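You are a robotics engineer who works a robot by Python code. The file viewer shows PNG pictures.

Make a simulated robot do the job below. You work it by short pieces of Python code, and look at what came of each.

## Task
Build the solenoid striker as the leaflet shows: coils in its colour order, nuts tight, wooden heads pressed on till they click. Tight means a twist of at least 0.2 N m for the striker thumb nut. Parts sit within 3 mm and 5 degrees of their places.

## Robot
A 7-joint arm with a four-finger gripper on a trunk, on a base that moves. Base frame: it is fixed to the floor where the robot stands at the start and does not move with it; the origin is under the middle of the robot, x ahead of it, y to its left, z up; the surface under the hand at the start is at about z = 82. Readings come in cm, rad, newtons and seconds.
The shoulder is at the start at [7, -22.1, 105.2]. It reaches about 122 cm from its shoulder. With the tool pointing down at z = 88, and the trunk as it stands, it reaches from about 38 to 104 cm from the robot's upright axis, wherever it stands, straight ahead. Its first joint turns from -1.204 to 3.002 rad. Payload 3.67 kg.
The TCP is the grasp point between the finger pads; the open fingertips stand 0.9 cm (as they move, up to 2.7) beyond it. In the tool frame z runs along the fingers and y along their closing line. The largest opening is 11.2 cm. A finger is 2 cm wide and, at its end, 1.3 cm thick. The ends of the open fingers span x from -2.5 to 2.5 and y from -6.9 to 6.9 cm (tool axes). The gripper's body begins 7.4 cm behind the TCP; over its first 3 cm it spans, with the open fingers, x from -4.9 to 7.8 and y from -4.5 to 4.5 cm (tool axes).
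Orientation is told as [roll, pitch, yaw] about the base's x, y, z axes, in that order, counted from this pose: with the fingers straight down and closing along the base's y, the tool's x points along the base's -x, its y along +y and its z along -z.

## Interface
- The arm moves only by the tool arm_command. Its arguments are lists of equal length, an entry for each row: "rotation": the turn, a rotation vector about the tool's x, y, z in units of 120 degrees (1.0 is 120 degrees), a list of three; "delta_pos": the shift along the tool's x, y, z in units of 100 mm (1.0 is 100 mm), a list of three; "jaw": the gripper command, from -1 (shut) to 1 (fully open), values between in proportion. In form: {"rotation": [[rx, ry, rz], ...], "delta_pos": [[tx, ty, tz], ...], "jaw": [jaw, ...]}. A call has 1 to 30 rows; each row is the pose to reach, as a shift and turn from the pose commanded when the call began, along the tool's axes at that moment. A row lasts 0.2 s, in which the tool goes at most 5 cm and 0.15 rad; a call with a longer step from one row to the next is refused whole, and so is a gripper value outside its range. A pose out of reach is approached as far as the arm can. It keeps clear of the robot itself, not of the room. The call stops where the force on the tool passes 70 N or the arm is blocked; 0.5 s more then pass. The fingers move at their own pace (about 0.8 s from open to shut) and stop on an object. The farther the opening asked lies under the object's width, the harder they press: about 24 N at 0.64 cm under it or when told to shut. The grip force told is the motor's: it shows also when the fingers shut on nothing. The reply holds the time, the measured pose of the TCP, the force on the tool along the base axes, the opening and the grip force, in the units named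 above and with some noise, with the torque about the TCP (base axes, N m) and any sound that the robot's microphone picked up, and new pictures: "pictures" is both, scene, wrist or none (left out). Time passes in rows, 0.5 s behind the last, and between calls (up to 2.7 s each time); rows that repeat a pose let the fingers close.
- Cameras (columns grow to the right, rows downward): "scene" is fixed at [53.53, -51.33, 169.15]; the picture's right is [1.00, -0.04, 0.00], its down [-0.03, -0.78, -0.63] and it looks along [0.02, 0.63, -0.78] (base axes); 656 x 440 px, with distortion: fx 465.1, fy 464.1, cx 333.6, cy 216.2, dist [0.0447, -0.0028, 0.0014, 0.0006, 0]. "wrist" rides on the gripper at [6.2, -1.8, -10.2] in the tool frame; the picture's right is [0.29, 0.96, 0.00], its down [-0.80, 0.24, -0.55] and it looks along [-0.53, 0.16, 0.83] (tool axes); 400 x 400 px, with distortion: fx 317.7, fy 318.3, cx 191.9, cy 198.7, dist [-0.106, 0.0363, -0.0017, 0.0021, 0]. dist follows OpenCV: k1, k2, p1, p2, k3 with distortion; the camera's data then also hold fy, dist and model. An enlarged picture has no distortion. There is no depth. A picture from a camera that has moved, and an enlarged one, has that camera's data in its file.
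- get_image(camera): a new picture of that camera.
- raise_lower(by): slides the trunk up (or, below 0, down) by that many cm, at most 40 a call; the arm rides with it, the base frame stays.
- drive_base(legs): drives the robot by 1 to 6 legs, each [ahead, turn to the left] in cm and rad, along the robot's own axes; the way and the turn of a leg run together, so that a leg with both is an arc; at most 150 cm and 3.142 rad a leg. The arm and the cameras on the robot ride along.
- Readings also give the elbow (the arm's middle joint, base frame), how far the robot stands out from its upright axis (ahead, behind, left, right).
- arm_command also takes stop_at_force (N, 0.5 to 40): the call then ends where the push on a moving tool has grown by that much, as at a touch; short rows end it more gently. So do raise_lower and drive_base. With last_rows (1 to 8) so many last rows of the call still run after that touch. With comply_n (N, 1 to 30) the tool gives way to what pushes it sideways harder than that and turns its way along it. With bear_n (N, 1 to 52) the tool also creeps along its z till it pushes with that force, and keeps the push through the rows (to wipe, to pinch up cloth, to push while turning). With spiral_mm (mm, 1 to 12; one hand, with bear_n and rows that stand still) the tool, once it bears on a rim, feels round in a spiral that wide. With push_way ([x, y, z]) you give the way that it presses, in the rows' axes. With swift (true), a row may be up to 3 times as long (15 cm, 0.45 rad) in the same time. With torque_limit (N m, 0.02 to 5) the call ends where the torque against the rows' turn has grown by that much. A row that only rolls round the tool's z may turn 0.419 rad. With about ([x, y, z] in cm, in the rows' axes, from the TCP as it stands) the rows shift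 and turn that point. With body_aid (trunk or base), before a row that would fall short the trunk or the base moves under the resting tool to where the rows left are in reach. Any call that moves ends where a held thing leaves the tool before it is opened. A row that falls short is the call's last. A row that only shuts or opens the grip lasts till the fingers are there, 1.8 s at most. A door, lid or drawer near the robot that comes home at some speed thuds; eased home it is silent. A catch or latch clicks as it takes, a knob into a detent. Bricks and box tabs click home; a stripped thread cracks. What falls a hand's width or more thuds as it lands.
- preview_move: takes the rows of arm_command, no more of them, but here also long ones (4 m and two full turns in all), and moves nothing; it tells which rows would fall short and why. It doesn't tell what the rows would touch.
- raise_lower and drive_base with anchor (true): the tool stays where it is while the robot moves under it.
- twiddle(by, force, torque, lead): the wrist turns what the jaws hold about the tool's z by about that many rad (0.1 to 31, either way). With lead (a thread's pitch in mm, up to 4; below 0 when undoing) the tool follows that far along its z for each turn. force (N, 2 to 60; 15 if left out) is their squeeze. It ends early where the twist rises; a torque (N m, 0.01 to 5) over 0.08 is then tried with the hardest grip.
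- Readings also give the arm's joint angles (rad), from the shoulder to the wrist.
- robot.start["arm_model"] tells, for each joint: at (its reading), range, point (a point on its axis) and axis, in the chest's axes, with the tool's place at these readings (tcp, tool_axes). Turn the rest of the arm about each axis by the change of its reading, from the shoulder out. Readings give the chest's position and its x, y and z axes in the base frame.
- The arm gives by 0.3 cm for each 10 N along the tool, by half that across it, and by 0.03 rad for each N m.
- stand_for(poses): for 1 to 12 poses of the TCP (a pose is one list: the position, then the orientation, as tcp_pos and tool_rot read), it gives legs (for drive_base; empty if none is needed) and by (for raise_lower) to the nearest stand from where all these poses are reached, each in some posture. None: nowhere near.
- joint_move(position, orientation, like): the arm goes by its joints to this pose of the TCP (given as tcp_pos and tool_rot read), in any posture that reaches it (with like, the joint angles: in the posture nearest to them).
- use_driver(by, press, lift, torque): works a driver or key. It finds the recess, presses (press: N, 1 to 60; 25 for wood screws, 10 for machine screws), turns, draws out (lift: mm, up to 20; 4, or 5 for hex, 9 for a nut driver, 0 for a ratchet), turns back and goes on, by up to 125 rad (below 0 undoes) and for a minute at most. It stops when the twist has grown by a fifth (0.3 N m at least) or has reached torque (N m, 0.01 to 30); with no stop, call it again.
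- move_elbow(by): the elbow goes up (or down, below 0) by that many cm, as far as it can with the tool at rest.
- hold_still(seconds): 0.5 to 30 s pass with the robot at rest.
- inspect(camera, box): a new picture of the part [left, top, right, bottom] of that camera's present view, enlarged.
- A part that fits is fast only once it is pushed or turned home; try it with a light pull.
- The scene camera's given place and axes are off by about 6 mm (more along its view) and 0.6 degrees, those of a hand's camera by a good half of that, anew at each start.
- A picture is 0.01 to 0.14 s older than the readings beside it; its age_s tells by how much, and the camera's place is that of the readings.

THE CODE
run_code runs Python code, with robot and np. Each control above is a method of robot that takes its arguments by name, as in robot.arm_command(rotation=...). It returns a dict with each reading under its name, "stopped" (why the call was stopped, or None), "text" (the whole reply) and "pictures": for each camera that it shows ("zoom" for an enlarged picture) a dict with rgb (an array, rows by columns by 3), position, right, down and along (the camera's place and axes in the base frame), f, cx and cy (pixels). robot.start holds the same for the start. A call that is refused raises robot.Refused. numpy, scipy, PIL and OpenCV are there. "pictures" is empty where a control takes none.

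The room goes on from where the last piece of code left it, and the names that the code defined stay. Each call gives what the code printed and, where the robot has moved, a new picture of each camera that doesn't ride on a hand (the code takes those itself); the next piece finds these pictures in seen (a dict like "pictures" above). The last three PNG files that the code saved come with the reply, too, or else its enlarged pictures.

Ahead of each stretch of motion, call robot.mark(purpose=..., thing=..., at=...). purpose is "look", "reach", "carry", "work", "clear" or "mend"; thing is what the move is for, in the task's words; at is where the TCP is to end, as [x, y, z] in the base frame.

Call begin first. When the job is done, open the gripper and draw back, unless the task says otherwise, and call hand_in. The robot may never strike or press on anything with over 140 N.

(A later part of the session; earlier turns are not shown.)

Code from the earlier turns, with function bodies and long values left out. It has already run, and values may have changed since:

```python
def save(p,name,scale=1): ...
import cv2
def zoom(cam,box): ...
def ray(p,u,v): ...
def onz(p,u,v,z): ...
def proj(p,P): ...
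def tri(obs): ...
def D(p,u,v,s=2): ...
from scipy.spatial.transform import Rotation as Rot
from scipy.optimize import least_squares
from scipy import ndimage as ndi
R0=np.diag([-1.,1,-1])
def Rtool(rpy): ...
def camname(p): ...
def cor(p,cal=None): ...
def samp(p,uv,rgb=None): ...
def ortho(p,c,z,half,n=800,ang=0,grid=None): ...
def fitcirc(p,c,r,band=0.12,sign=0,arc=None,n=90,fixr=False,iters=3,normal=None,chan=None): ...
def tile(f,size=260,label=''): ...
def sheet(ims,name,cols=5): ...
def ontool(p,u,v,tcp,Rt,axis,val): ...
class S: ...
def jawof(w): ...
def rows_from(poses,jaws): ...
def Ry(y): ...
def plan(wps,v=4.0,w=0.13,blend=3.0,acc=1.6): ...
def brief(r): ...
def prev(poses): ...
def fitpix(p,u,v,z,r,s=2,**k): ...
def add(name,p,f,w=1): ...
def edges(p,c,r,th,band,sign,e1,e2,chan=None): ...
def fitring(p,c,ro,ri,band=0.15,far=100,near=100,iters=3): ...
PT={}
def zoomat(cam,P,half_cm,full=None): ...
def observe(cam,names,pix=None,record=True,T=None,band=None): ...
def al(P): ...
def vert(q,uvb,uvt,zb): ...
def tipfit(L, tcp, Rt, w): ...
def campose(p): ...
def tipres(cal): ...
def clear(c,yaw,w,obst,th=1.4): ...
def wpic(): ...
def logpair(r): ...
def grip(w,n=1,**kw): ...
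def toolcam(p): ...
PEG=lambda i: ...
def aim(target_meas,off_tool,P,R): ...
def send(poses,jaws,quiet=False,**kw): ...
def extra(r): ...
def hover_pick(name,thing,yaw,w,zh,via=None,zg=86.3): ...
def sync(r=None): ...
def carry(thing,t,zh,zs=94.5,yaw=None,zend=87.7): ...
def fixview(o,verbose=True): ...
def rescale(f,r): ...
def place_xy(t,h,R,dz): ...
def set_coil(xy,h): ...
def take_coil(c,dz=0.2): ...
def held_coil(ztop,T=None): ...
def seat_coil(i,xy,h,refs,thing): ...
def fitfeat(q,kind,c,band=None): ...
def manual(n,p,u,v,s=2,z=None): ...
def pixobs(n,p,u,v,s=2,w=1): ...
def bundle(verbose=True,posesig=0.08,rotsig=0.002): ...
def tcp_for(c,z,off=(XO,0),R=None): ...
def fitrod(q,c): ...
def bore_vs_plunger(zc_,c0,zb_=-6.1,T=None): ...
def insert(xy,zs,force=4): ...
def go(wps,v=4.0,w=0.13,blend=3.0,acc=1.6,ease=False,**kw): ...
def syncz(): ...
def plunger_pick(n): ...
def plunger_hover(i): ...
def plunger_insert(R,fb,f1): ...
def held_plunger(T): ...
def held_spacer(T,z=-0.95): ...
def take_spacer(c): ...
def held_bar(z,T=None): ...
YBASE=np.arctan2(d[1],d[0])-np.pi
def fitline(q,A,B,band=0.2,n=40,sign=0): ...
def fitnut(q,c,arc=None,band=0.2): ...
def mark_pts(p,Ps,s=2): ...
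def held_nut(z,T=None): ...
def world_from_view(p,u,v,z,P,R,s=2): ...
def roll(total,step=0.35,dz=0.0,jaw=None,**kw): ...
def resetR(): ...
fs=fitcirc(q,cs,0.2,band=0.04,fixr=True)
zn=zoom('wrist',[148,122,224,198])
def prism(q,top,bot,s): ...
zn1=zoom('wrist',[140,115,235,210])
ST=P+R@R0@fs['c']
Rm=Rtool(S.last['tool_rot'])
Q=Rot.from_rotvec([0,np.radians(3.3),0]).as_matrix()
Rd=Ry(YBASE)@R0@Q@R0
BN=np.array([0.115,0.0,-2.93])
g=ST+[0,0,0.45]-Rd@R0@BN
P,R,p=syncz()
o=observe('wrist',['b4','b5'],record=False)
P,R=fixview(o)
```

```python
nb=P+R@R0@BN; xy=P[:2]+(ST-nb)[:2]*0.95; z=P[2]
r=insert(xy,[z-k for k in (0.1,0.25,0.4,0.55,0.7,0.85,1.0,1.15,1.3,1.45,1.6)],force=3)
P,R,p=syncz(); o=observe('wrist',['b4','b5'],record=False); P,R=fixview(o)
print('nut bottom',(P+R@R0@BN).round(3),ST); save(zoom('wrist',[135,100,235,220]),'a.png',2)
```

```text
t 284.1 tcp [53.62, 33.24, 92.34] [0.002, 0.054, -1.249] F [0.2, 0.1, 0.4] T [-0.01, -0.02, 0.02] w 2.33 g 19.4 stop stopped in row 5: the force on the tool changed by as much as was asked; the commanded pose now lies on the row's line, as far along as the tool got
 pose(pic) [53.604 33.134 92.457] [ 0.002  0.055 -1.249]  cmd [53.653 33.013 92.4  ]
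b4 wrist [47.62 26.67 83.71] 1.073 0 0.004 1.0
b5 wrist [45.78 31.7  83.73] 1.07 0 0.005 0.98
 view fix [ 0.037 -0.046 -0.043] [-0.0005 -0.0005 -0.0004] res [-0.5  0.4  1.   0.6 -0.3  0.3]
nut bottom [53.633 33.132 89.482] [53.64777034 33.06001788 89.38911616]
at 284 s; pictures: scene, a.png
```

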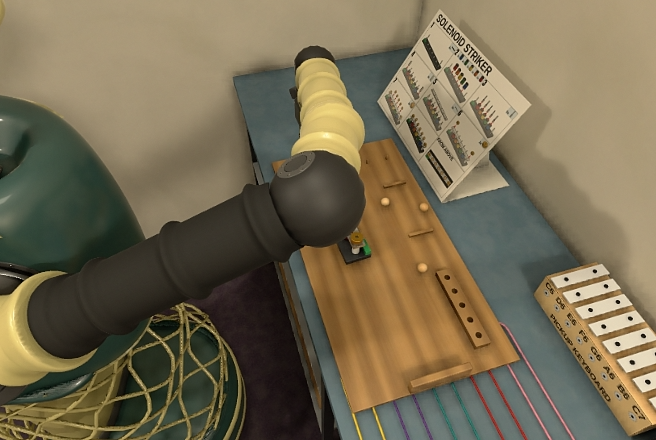

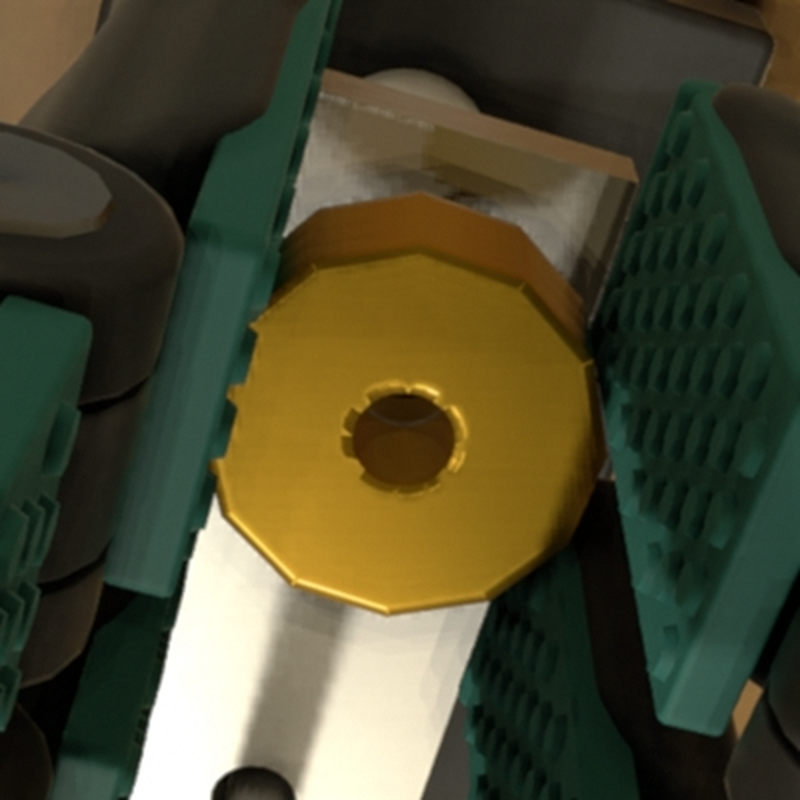

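```python
robot.mark(purpose='work',thing='thumb nut',at=[ST[0],ST[1],91.3])
nb=P+R@R0@BN; tgt=np.array([ST[0],ST[1],nb[2]]); b0=S.R@R0@BN; off=S.pos+b0-nb
ps=[]
for k,a in enumerate(np.concatenate([[0,0.07],np.arange(0.2,2.3,0.14),[2.35]])):
    Z=Rot.from_rotvec([0,0,-a]).as_matrix(); ps.append((tgt+off-Z@b0,Z@S.R))
way=(S.R.T@np.array([0,0,-1.])).tolist()
r=robot.arm_command(**rows_from(ps,[S.jaw]*len(ps)),bear_n=4,push_way=way,torque_limit=0.12); S.last=r; brief(r); extra(r); print(r['joint angles'])
jw=S.jaw; resetR(); S.jaw=jw; P,R=campose(wpic()); print('nut bottom',(S.pos+S.R@R0@BN).round(3)); save(zoom('wrist',[135,100,235,220]),'a.png',2)
save(zoom('scene',[280,125,360,195]),'b.png',2)
```

```text
t 288.1 tcp [53.67, 33.13, 91.56] [-0.001, 0.058, 2.681] F [0.3, -0.2, 4.1] T [-0.02, 0.02, 0.03] w 2.33 g 17.7 stop None
[2.368, -0.26, 1.025, 1.674, 2.405, 0.956, 1.888]
 pose(pic) [53.511 33.327 91.662] [-0.0027  0.0597  2.6813]  cmd [53.64  33.088 92.414]
nut bottom [53.645 33.208 88.679]
at 288 s; pictures: scene, a.png, b.png
```

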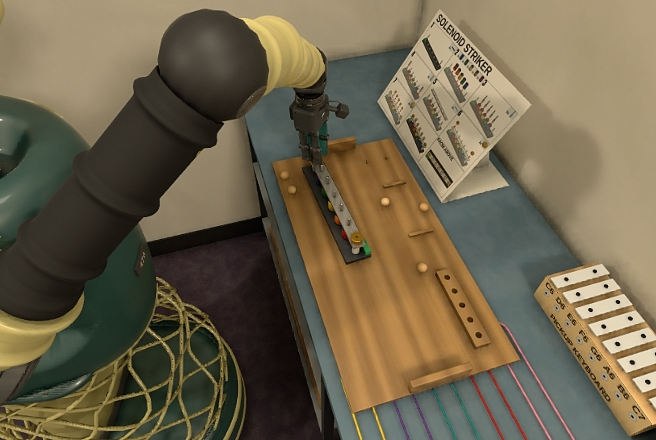

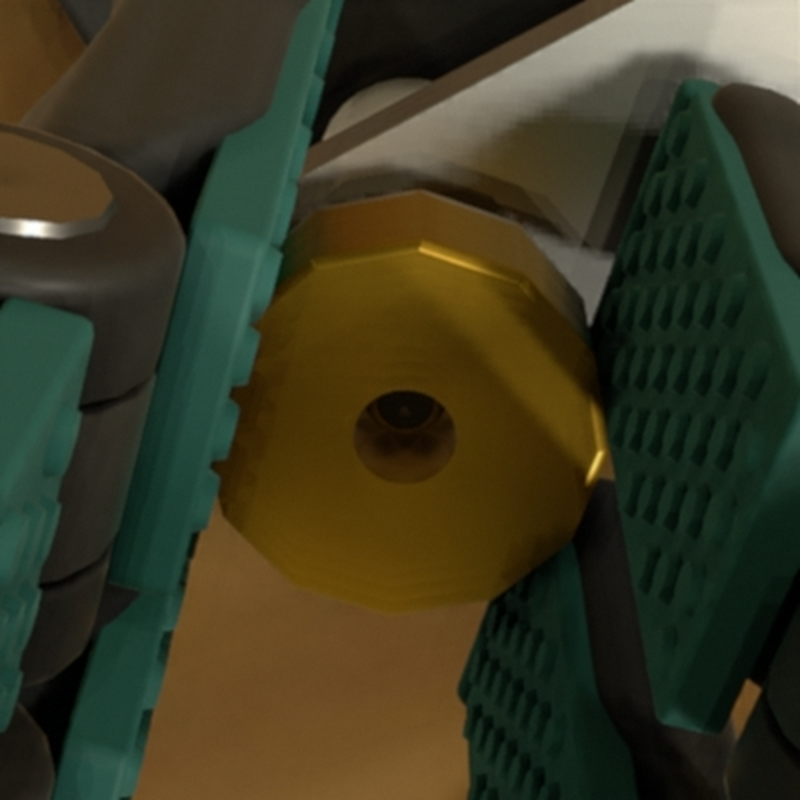

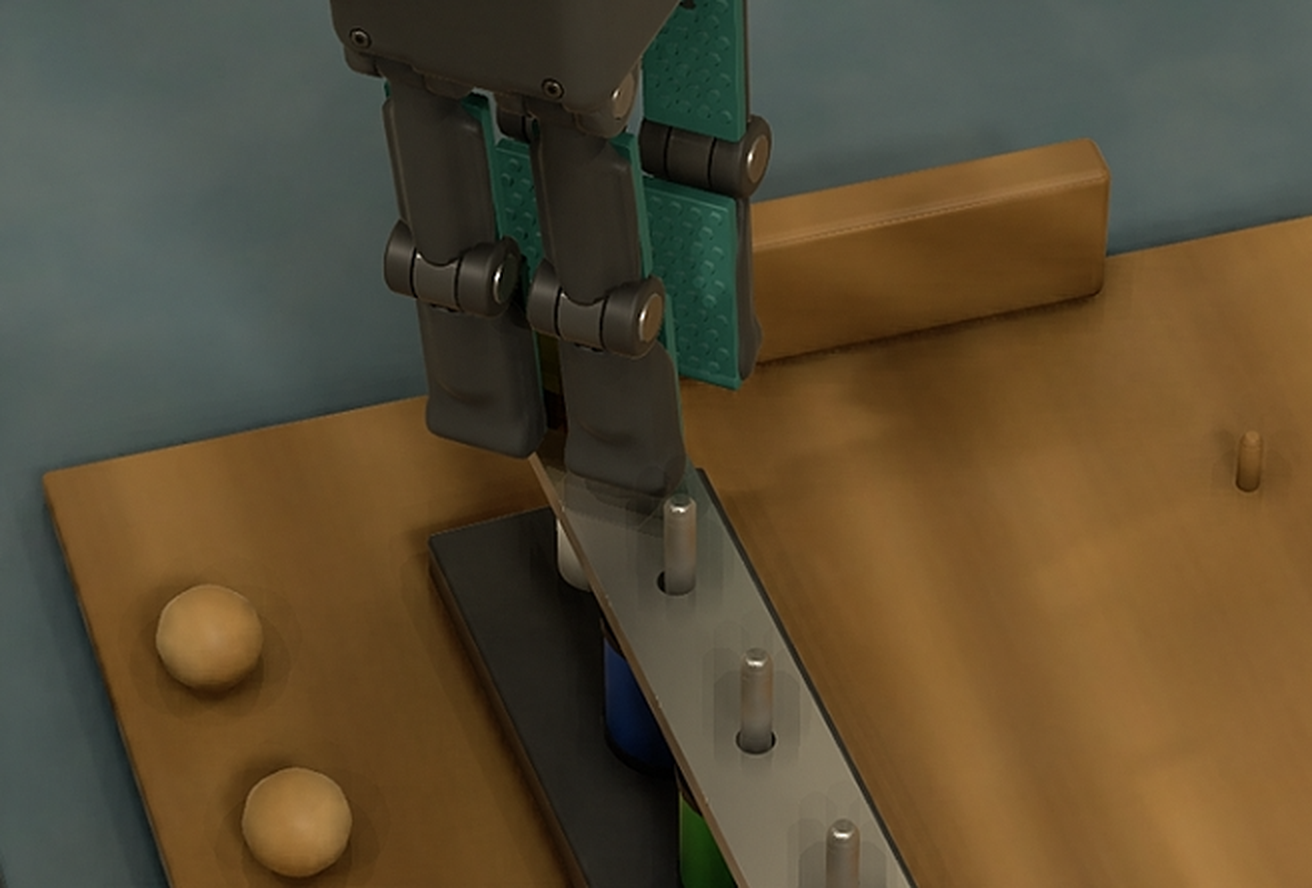

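```python
top=S.pos+S.R@R0@np.array([0.045,0.0,-1.75]); yaw=S.last['tool_rot'][2]; g=top+[0,0,1.8+0.1]
r=send([(S.pos,S.R),(S.pos,S.R),(g,Ry(yaw)),(g,Ry(yaw))],[jawof(3.3)]*4)
P,R,p=syncz(); T=[];fh,zn=held_nut(-1.85,T); save(zn,'a.png',2); print(S.z)
assert np.linalg.norm(fh['c'][:2])<0.15
r=robot.twiddle(by=30,force=15,torque=0.3,lead=1.0); S.last=r; print(r['text'],r['stopped'])
if not r['stopped']:
    r=robot.twiddle(by=15,force=15,torque=0.3,lead=1.0); S.last=r; print(r['text'],r['stopped'])
P,R,p=syncz(); save(p,'b.png',2); save(zoom('scene',[280,125,360,195]),'c.png',2)
```

```text
t 290.1 tcp [53.82, 33.16, 91.59] [-0.002, 0.003, 2.679] F [0.7, -0.2, -0.9] T [0.0, 0.01, 0.0] w 3.32 g 0.1 stop None
 pose(pic) [53.701 33.251 91.63 ] [-2.7000e-03  2.5000e-03  2.6784e+00]  cmd [53.644 33.206 91.762]
nut hole [ 0.054  0.01  -1.85 ] 1.0
91.60985996520053
clock: 351.4
tcp_pos: [53.69, 33.21, 91.17]
tool_rot: [-0.005, -0.009, 2.475]
ft_force: [0.1, -0.4, 0.3]
mean force: [-0.27, -0.42, -0.54]
torque: [0.0, -0.02, 0.02]
width: 3.48
gripper_force: 0.1
joint angles: [2.213, -0.175, 1.138, 1.667, 2.251, 1.058, 2.176]
elbow: [48.38, -9.96, 134.45]
trunk travel left (down, up): [-50.3, 33.7]
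robot x, y, heading: [0.03, 0.23, 0.002]
stands out: [62.0, 28.0, 38.3, 30.0]
chest position: [0.04, -0.1, 105.54]
chest axes: [[1.0, 0.0, -0.0002], [0.0, 1.0, 0.0001], [0.0002, -0.0001, 1.0]]
fingers rolled: 19.024
strokes: 7 None
clock: 388.7
tcp_pos: [53.71, 33.27, 91.0]
tool_rot: [-0.003, -0.001, -1.945]
ft_force: [0.5, 0.3, 0.9]
mean force: [-0.2, -0.12, 0.33]
torque: [-0.01, -0.02, -0.02]
width: 3.48
gripper_force: 0.2
joint angles: [1.958, -0.094, 1.365, 1.662, 1.95, 1.311, 0.468]
elbow: [54.69, -13.54, 124.33]
trunk travel left (down, up): [-50.3, 33.7]
robot x, y, heading: [0.03, 0.23, 0.002]
stands out: [63.8, 28.0, 41.9, 30.0]
chest position: [0.04, -0.1, 105.54]
chest axes: [[1.0, 0.0, -0.0002], [0.0, 1.0, 0.0001], [0.0002, -0.0001, 1.0]]
fingers rolled: 5.044
strokes: 5
stopped: the twist at the wrist rose to the torque asked for the twist at the wrist rose to the torque asked for
 pose(pic) [53.725 33.133 91.086] [-2.8000e-03 -2.0000e-04 -1.9435e+00]  cmd [53.701 33.251 91.63 ]
at 389 s; pictures: scene, a.png, b.png, c.png
```

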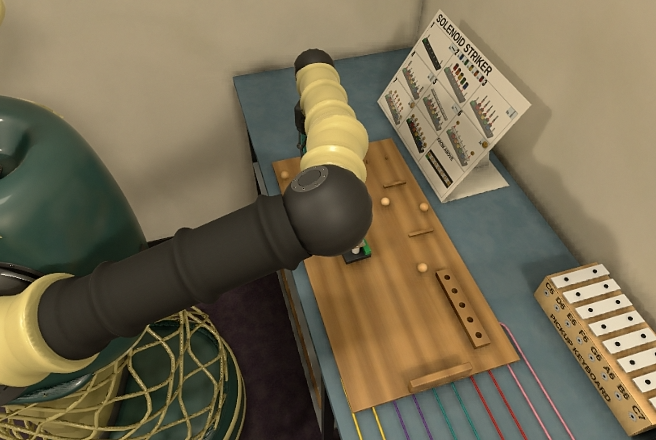

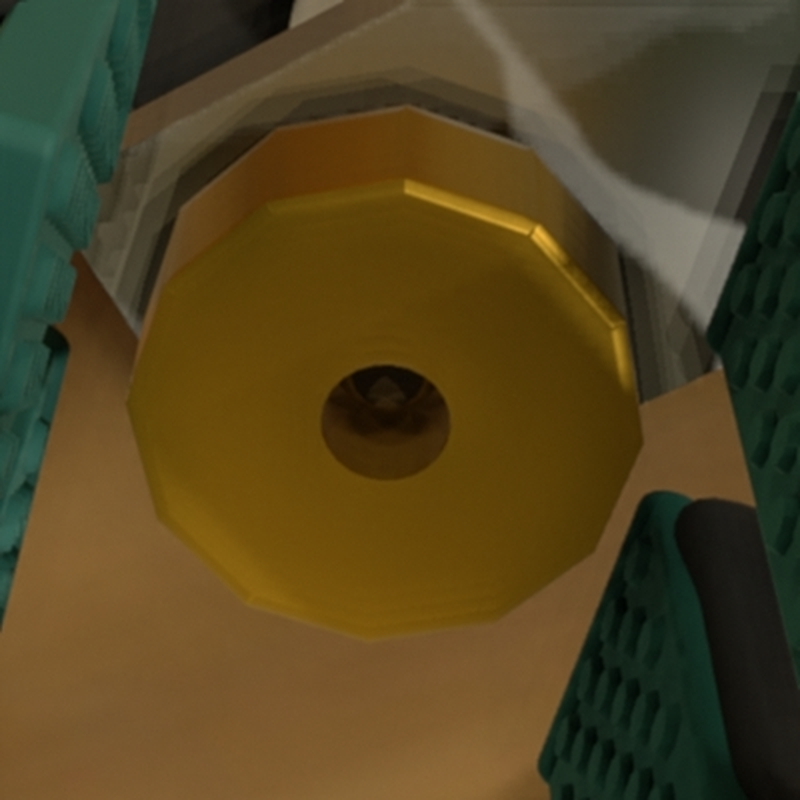

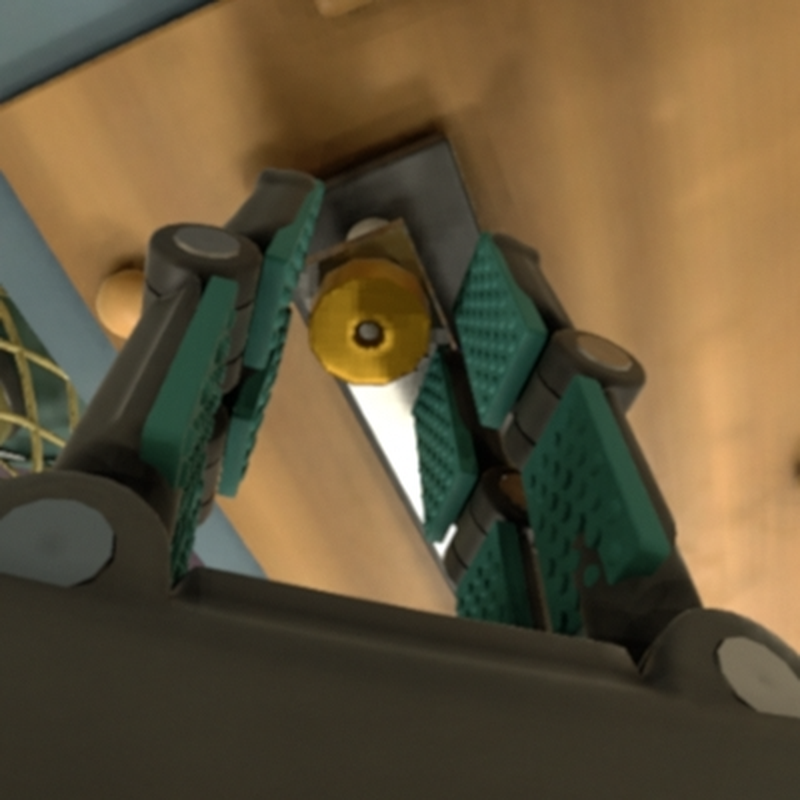

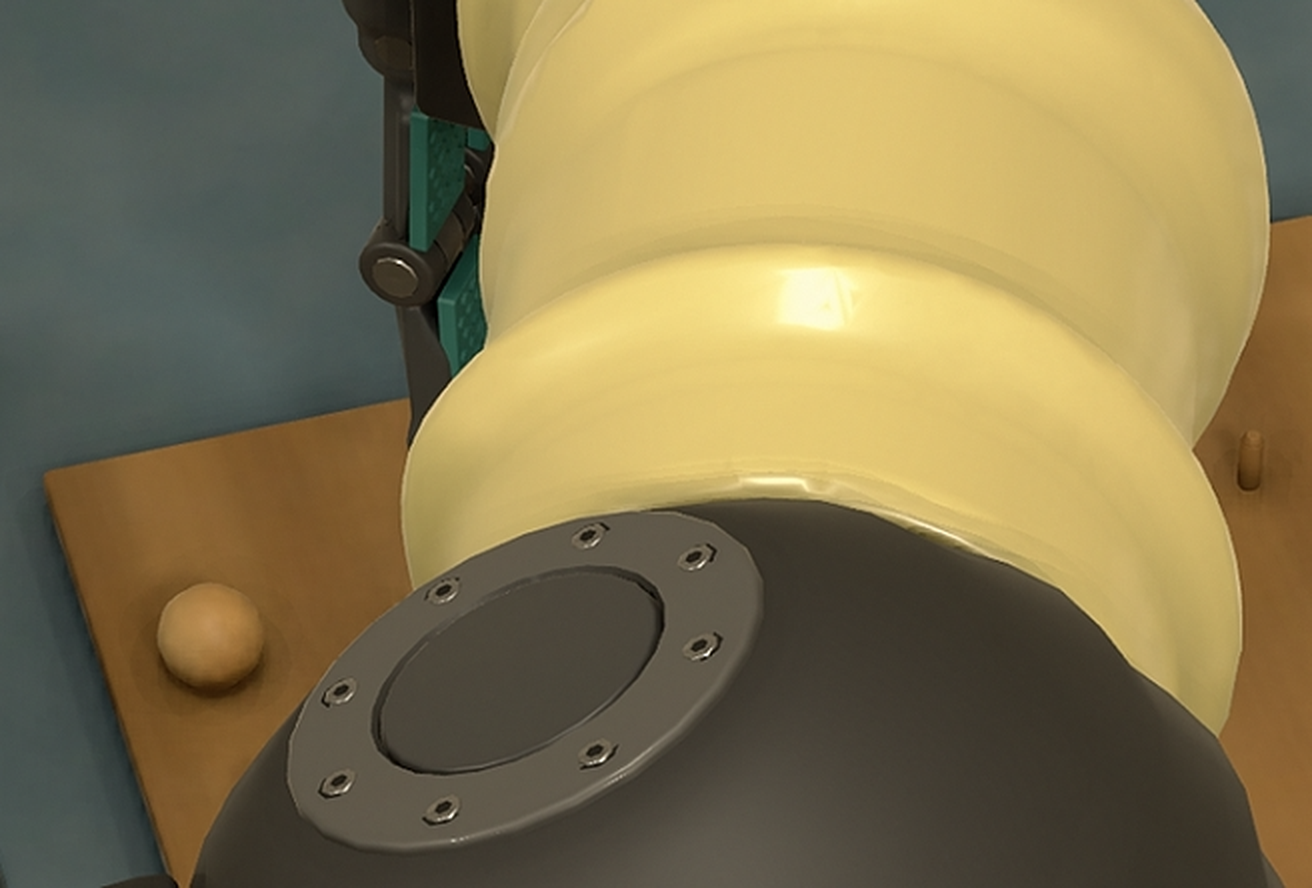

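```python
resetR()
c=PT['b5']
robot.mark(purpose='clear',thing='thumb nut',at=[S.pos[0],S.pos[1],95])
robot.mark(purpose='reach',thing='wooden head',at=[c[0],c[1],85.8])
r=go([([S.pos[0],S.pos[1],96],Ry(S.last['tool_rot'][2])),([c[0],c[1],95],YBASE,jawof(3.4)),([c[0],c[1],88.3],)],blend=2.0,w=0.145,ease=True)
P,R,p=syncz(); save(p,'a.png',2)
T=[];o=observe('wrist',['b5','b4'],T=T,record=False); save(o['b5']['p'],'b.png',2)
print(R0@R.T@(rescale(o['b5'],1.066)-P),R0@R.T@(o['b5']['c']-P),S.z)
save(zoom('scene',[285,140,395,280]),'c.png',2)
```

```text
pose(pic) [53.725 33.133 91.086] [-2.8000e-03 -2.0000e-04 -1.9435e+00]  cmd [53.725 33.133 91.086]
t 391.4 tcp [45.95, 31.71, 88.3] [-0.002, 0.0, -1.248] F [0.1, -0.8, -0.4] T [-0.01, 0.03, 0.0] w 3.45 g 0.1 stop None
 pose(pic) [45.83  31.593 88.337] [-0.0015  0.0033 -1.2489]  cmd [45.834 31.673 88.3  ]
b5 wrist [45.86 31.72 83.71] 1.071 0 0.004 1.0
b4 wrist [47.67 26.7  83.69] 1.066 0 0.009 0.92
[-0.1285648   0.06848663 -4.54937998] [-0.09752541  0.07664098 -4.62581319] 88.31844770472102
at 391 s; pictures: scene, a.png, b.png, c.png
```

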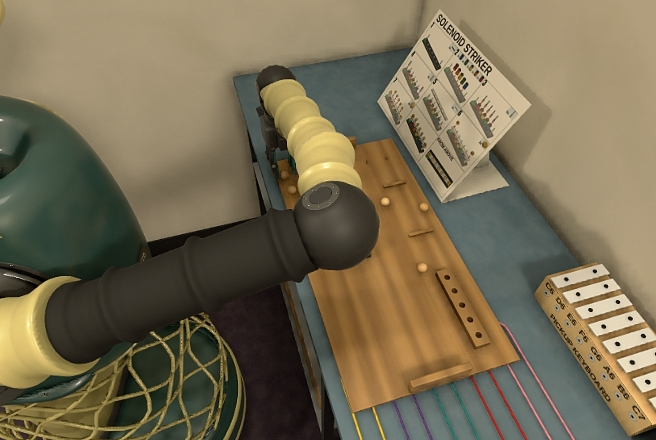

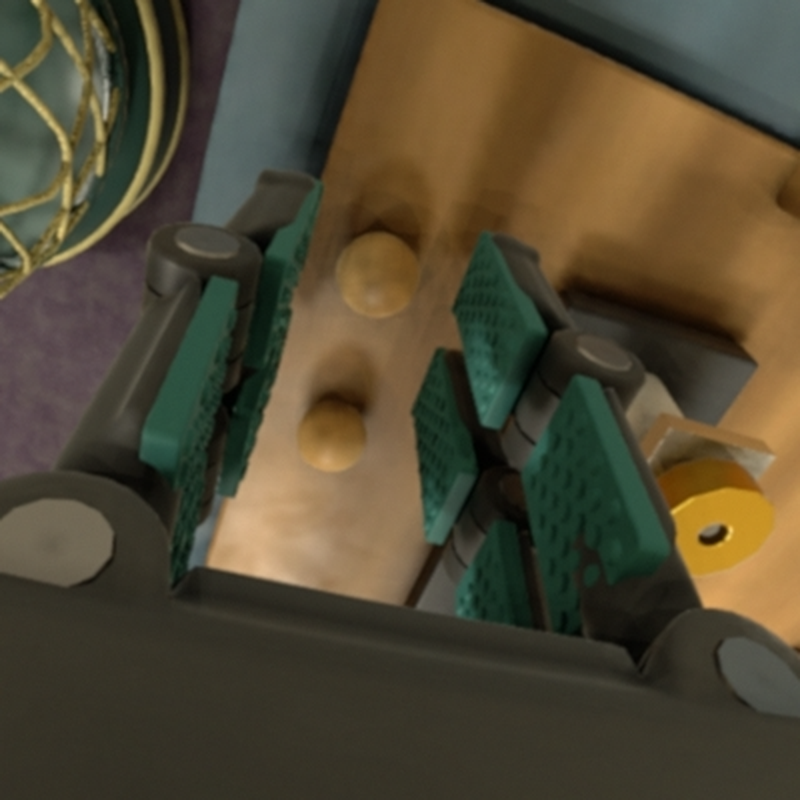

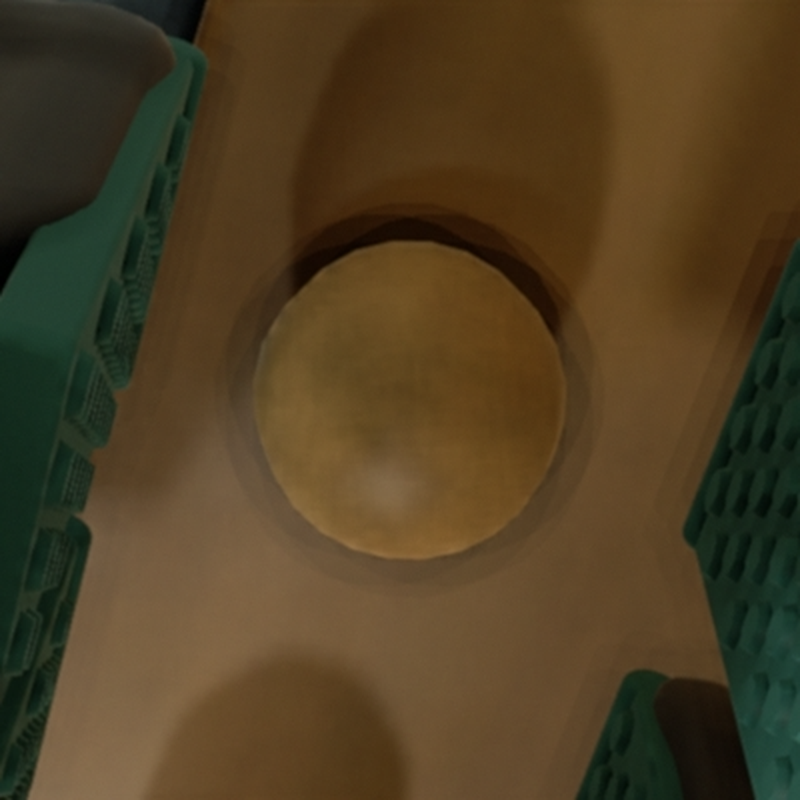

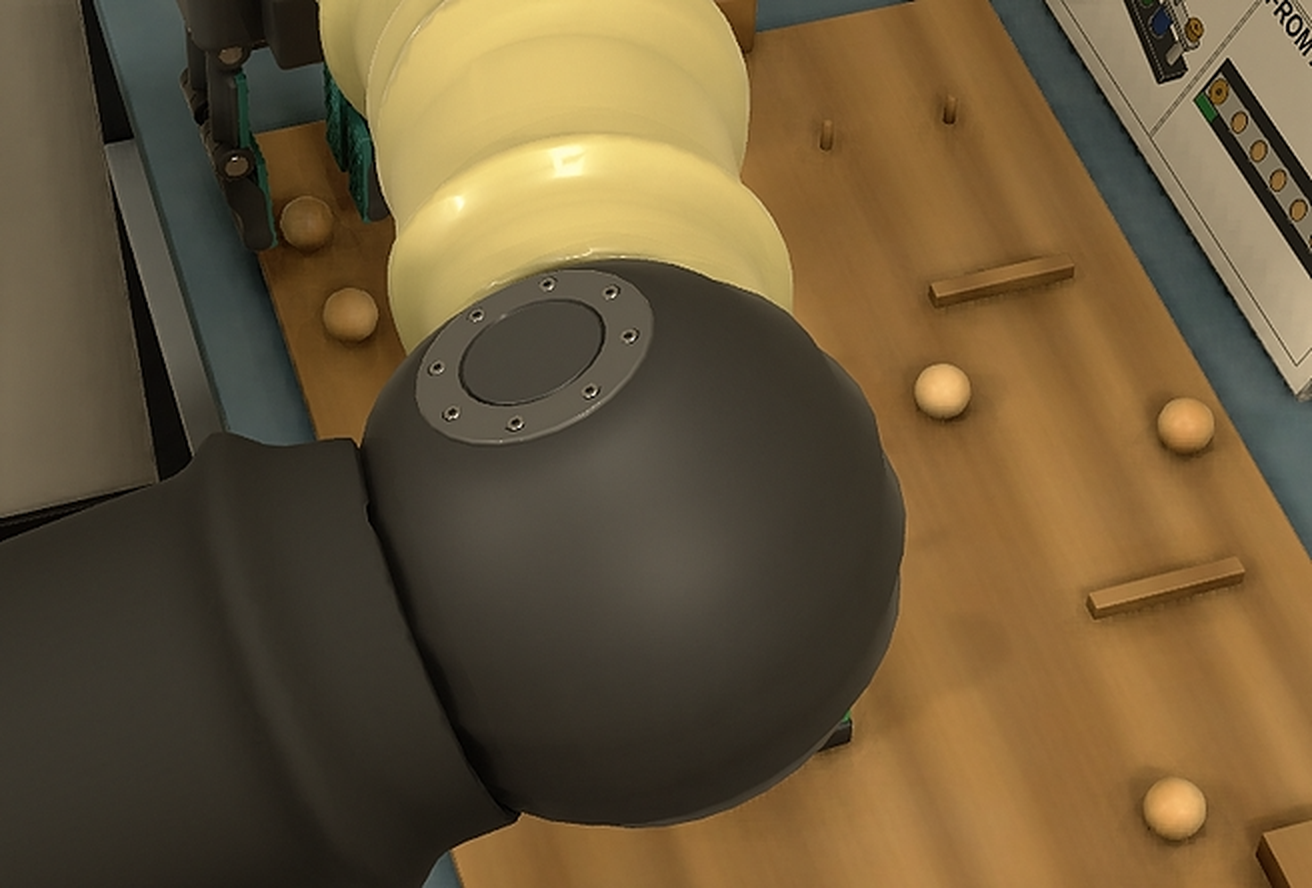

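```python
def ball_in_hand(z=-2.0,T=None,c0=(0,0),arcs=None):
    zb_=zoom('wrist',[145,115,230,205]); q=toolcam(zb_); c=np.array([c0[0],c0[1],z]); 
    f=fitcirc(q,c,1.066,band=0.25,normal=c-q['position'],arc=arcs); f=fitcirc(q,f['c'],f['r'],band=0.06,normal=f['c']-q['position'],arc=arcs)
    h=rescale(f,1.066); d=f['c']-q['position']; hz=q['position']+d*(z-q['position'][2])/d[2]
    print('ball by size',h.round(3),'at z',hz.round(3),round(f['inl'],2))
    if T is not None: T.append(tile(f,400))
    return h,hz,f,zb_
VC=np.array([0.0,-0.02])
def take_ball(n,o,T):
    c=(rescale(o[n],1.066)+o[n]['c'])/2; R=campose(wpic())[1]
    g=np.array([*place_xy(c,VC,R,0),c[2]+2.0])
    r=go([([g[0],g[1],g[2]+1.6],),(g,)],v=0.8,blend=0.3,stop_at_force=4); assert not r['stopped']
    P,R,p=syncz(); h,hz,f,zb_=ball_in_hand(83.72-S.z,T); h=(h+hz)/2; assert f['inl']>0.7
    d=h[:2]-VC; d=R@R0@np.array([*d,0]) if np.linalg.norm(d)>0.045 else np.zeros(3)
    tgt=S.pos+d
    r=send([(tgt,S.R)]*3,[jawof(2.7)]*3); P,R,p=syncz(); h1,hz1,f,zb_=ball_in_hand(h[2],T)
    r=grip(0.9); P,R,p=syncz(); h2,hz2,f,zb_=ball_in_hand(h[2],T,arcs=((-50,70),(130,210)))
    print('moved on closing',(hz2-hz1).round(3)); save(zb_,'a.png',2)
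    return hz2
T=[]; hB=take_ball('b5',o,T); sheet(T,'b.png',3)
```

```text
t 392.8 tcp [45.95, 31.83, 85.62] [-0.004, 0.0, -1.248] F [1.1, 0.4, 0.1] T [0.01, 0.0, 0.01] w 3.45 g 0.0 stop None
 pose(pic) [45.803 31.676 85.686] [-0.0022  0.0032 -1.2472]  cmd [45.871 31.741 85.75 ]
ball by size [ 0.021 -0.02  -1.883] at z [ 0.047 -0.014 -1.933] 0.97
t 393.8 tcp [45.96, 31.83, 85.62] [-0.002, 0.0, -1.248] F [0.2, -1.3, 0.2] T [0.02, -0.06, 0.02] w 2.68 g 0.3 stop None
   >> mean force: [0.15, 0.15, 0.57]
 pose(pic) [45.817 31.675 85.688] [-0.0019  0.003  -1.2471]  cmd [45.803 31.676 85.686]
ball by size [ 0.012 -0.044 -1.874] at z [ 0.029 -0.039 -1.908] 1.0
t 394.4 tcp [45.98, 31.83, 85.6] [-0.002, 0.0, -1.248] F [-0.3, 0.0, 0.2] T [-0.03, 0.0, -0.01] w 1.75 g 17.1 stop None
   >> mean force: [-0.1, -0.35, 0.21]
 pose(pic) [45.826 31.675 85.667] [-0.0021  0.003  -1.2471]  cmd [45.817 31.675 85.688]
ball by size [-0.092 -0.041 -1.821] at z [-0.049 -0.03  -1.908] 0.96
moved on closing [-0.078  0.009  0.   ]
at 394 s; pictures: scene, a.png, b.png
```

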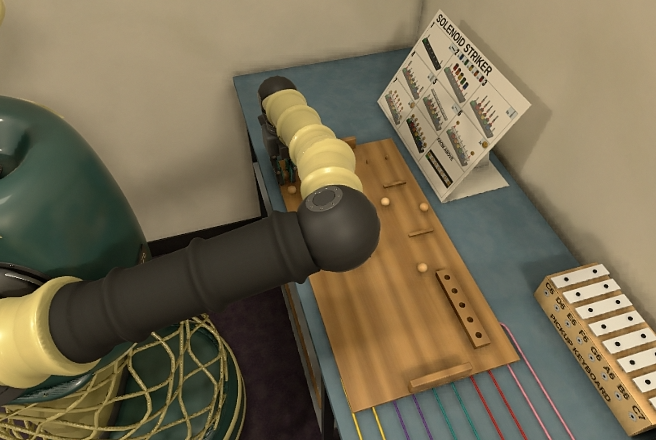

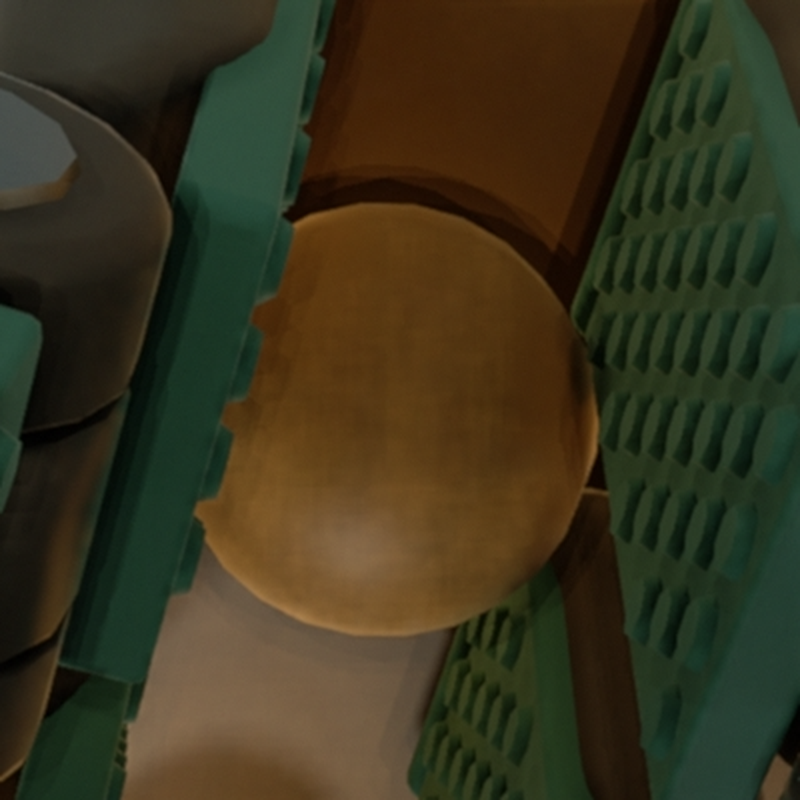

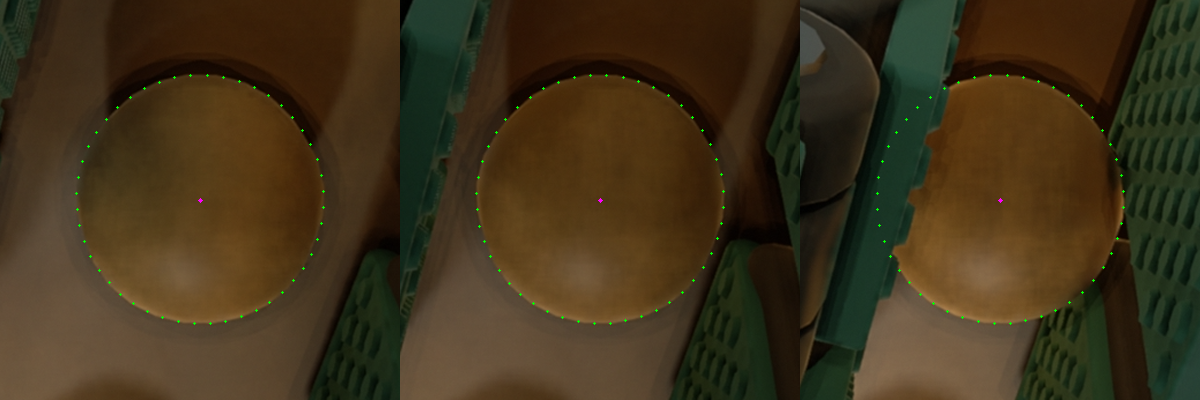

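```python
def grain(t):
    g=np.log(t[...,0].astype(np.float32)+5); return ndi.gaussian_filter(g,1.5)-ndi.gaussian_filter(g,8)
def grainshift(ta,tb):
    A,B=grain(ta),grain(tb); m=cv2.matchTemplate(A[115:285,140:310].copy(),B[140:260,165:285].copy(),cv2.TM_CCOEFF_NORMED); k=np.unravel_index(m.argmax(),m.shape)
    s=np.array([25-k[1],25-k[0]]); print('grain shift px',s,'deg',np.degrees(s/125).round(1),'match',m.max().round(2)); return np.degrees(s/125),m.max()
grainshift(T[0],T[1]); grainshift(T[1],T[2])
save(np.hstack([np.clip(128+grain(t)*3000,0,255).astype(np.uint8) for t in T]),'a.png')
```

```text
grain shift px [0 0] deg [0. 0.] match 0.74
grain shift px [0 0] deg [0. 0.] match 0.61
at 394 s; pictures: a.png
```

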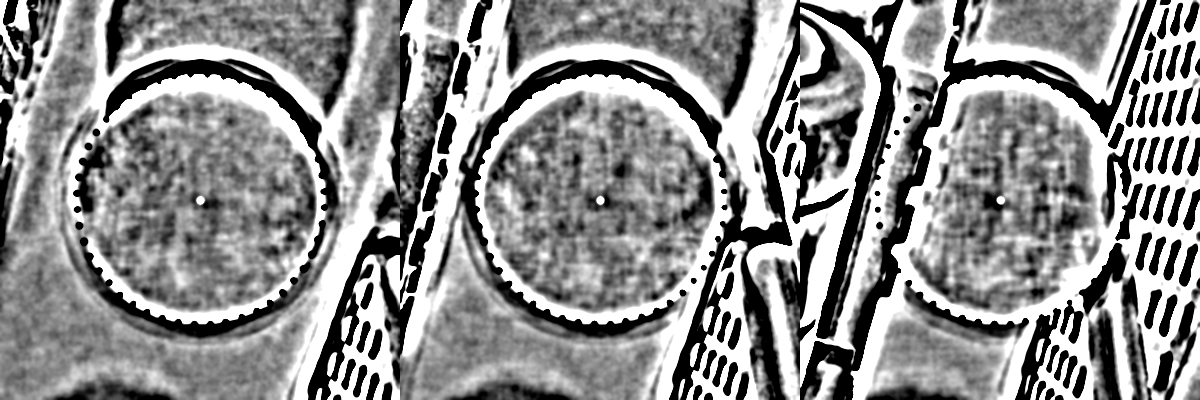

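```python
def head_hover(i,T):
    t=PEG(i)
    robot.mark(purpose='carry',thing='wooden head',at=[t[0],t[1],92.2])
    r=go([([S.pos[0],S.pos[1],97.3],),([t[0],t[1],97.3],YBASE),([t[0],t[1],96.2],)],blend=2,ease=True)
    P,R,p=syncz(); save(p,'a.png',2)
    h,hz,f,zb_=ball_in_hand(-1.88,T,arcs=((-50,70),(130,210)))
    zr=zoom('wrist',[155,85,223,153]); save(zr,'c.png',2)
    return P,R,hz,zr
T=[]; P,R,hB,zr=head_hover(5,T); sheet(T,'b.png',1)
```

```text
t 396.5 tcp [55.17, 28.81, 96.26] [-0.002, 0.0, -1.248] F [0.1, -0.7, -0.4] T [0.0, -0.01, -0.05] w 1.75 g 17.2 stop None
 pose(pic) [55.196 28.645 96.377] [-0.0013  0.0049 -1.2474]  cmd [55.114 28.602 96.2  ]
ball by size [-0.064 -0.033 -1.87 ] at z [-0.059 -0.032 -1.88 ] 0.94
at 396 s; pictures: scene, a.png, c.png, b.png
```

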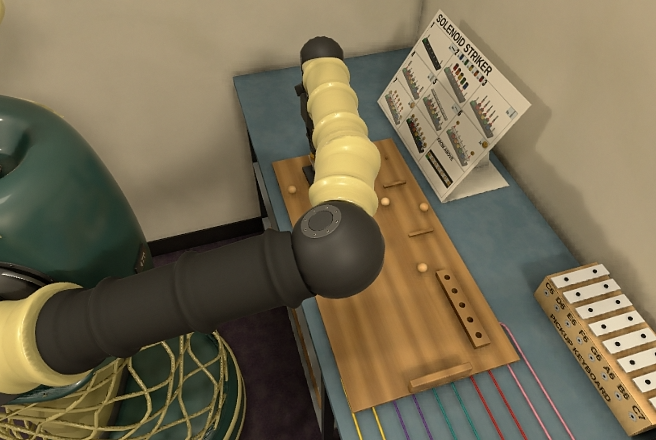

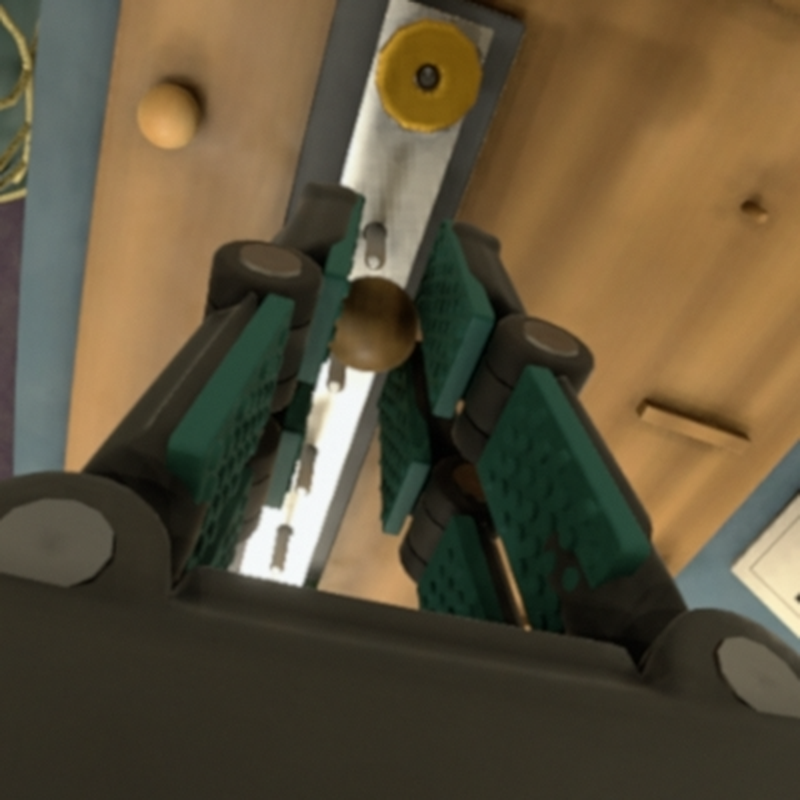

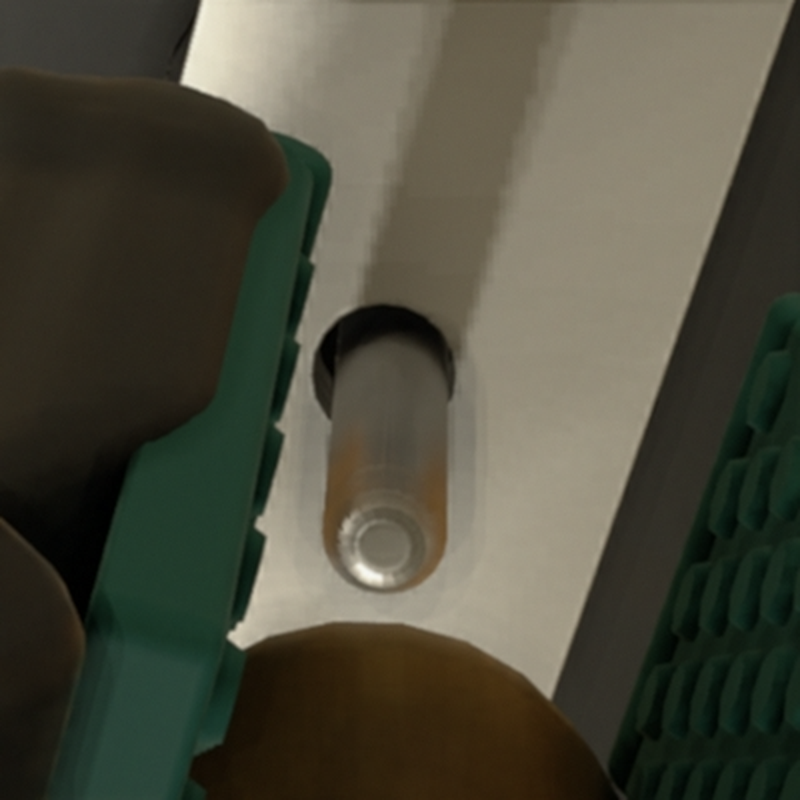

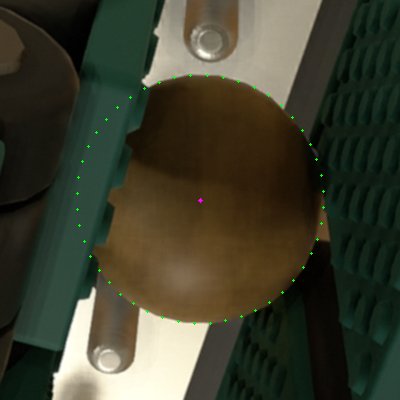

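```python
def rod_tip(zr,P,R,uv=(384,543),T=None):
    q=toolcam(zr); zt=90.42-S.z; f=fitrod(q,onz(*D(q,*uv),zt)); print('tip',f['c'].round(3),round(f['mad'],4))
    if T is not None: T.append(tile(f,400))
    return f['c']
def ref_feat(kind,c,T=None):
    """feature in the upright hand frame, at the given height"""
    qf=toolcam(wpic()); u,v=proj(qf,c)[0]; h=34 if kind=='stud' else 45; v=max(v,h); q=toolcam(zoom('wrist',[u-h,v-h,u+h,v+h]))
    if kind=='stud':
        f=fitcirc(q,c,0.335,band=0.2,sign=1); f=fitcirc(q,f['c'],0.335,band=0.05,sign=1); x=f['c']
    else:
        f=fitcirc(q,c,1.066,band=0.3,normal=np.array(c)-q['position']); f=fitcirc(q,f['c'],f['r'],band=0.06,normal=f['c']-q['position']); d=f['c']-q['position']; x=q['position']+d*(c[2]-q['position'][2])/d[2]
    print('ref',x.round(3),round(f['r'],3),round(f['inl'],2))
    if T is not None: T.append(tile(f,400))
    return x,f
T=[]; tip=rod_tip(zr,P,R,T=T); ref,_=ref_feat('stud',[-4.7,0,89.4-S.z],T); rel=tip-ref
d=R@R0@np.array([*(tip-hB)[:2],0]); print(d)
r=go([(S.pos+[d[0],d[1],93.6-S.z],)],v=1.2,ease=True)
P,R,p=syncz(); ref2,f=ref_feat('stud',[hB[0]-rel[0],hB[1]-rel[1],89.4-S.z],T); dd=(ref2+rel-hB)[:2]; print('left',dd); sheet(T,'a.png',3)
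assert np.linalg.norm(dd)<0.25 and f['inl']>0.7
d=R@R0@np.array([*dd,0]); k=S.pos[2]-S.z
r=insert(S.pos[:2]+d[:2]*0.9,[z+k for z in (93.45,93.3,93.15,93.0,92.8,92.6,92.4,92.2,92.0,91.8,91.6)],force=5)
P,R,p=syncz(); print(S.z); T=[]; ball_in_hand(-1.88,T,arcs=((-50,70),(130,210))); save(zoom('wrist',[145,95,240,200]),'b.png',2)
```

```text
tip [ 0.084  0.04  -5.899] 0.0044
ref [-4.686  0.008 -6.919] 0.339 0.97
[ 0.11344055 -0.11234484 -0.00078861]
t 397.5 tcp [55.45, 28.61, 93.53] [-0.004, 0.0, -1.248] F [-0.2, -0.3, 0.3] T [0.0, -0.03, -0.01] w 1.75 g 17.3 stop None
 pose(pic) [55.359 28.582 93.594] [ 1.0000e-04  4.3000e-03 -1.2479e+00]  cmd [55.309 28.532 93.659]
ref [-4.875 -0.043 -4.162] 0.341 0.98
left [-0.04697575  0.0209709 ]
t 399.6 tcp [55.29, 28.61, 92.77] [-0.004, 0.0, -1.248] F [-0.6, 0.3, -0.2] T [0.02, -0.02, -0.01] w 1.75 g 16.7 stop stopped in row 8: the force on the tool changed by as much as was asked; the commanded pose now lies on the row's line, as far along as the tool got
 pose(pic) [55.272 28.478 92.793] [-0.0036  0.0033 -1.2485]  cmd [55.363 28.628 92.782]
92.78150845464666
ball by size [-0.033 -0.023 -1.897] at z [-0.042 -0.025 -1.88 ] 0.94
at 400 s; pictures: scene, a.png, b.png
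```

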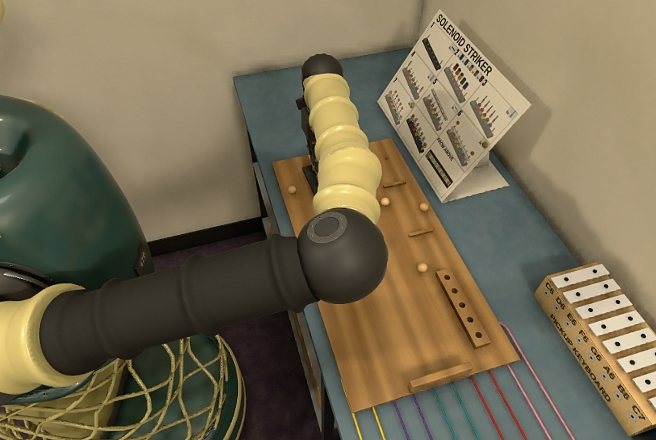

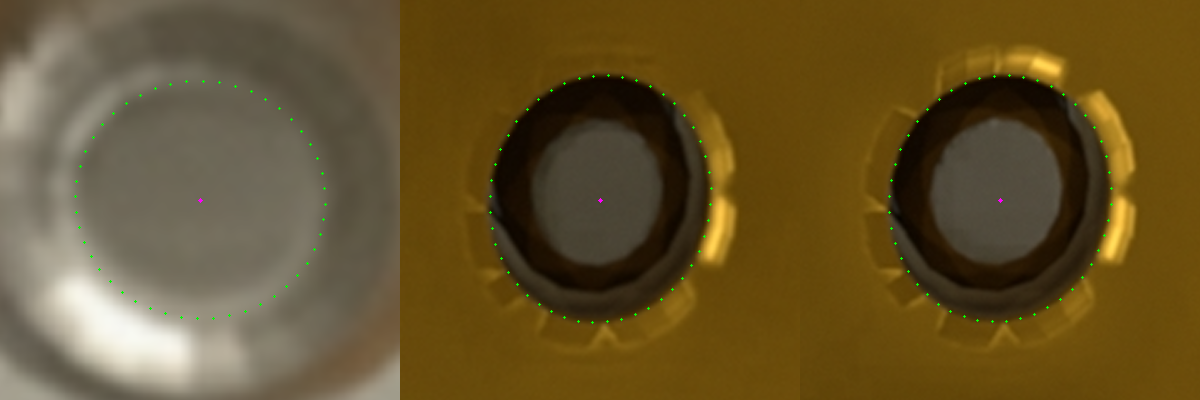

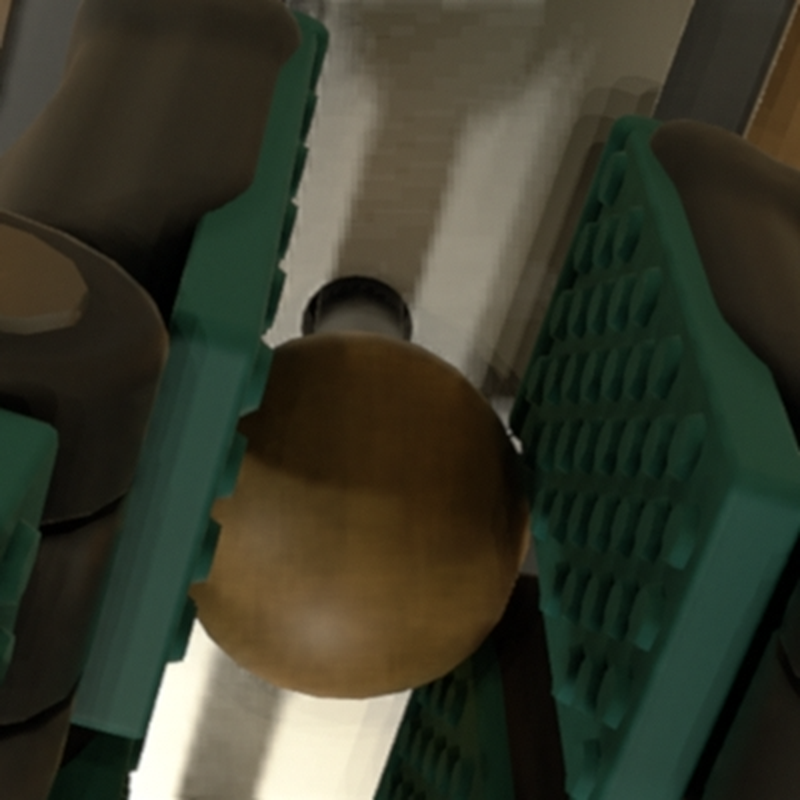

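```python
robot.mark(purpose='work',thing='wooden head',at=[S.pos[0],S.pos[1],92.2])
r=send([(S.pos,S.R)]*8,[-1.0]*8,bear_n=16)
P,R,p=syncz(); print(S.z); T=[]; ball_in_hand(-1.88,T,arcs=((-50,70),(130,210))); save(zoom('wrist',[145,95,240,200]),'b.png',2)
```

```text
t 403.8 tcp [55.3, 28.52, 90.93] [-0.004, -0.001, -1.25] F [-1.0, 0.5, 14.8] T [-0.11, -0.01, 0.03] w 1.66 g 15.7 stop None
   >> mean force: [-0.55, 0.75, 15.73]
   >> heard: snap
 pose(pic) [55.426 28.556 91.019] [-0.0026  0.0026 -1.248 ]  cmd [55.272 28.478 90.974]
90.97446852258054
ball by size [ 1.014  0.246 -3.617] at z [ 0.123  0.027 -1.88 ] 0.71
at 404 s; pictures: scene, b.png
```

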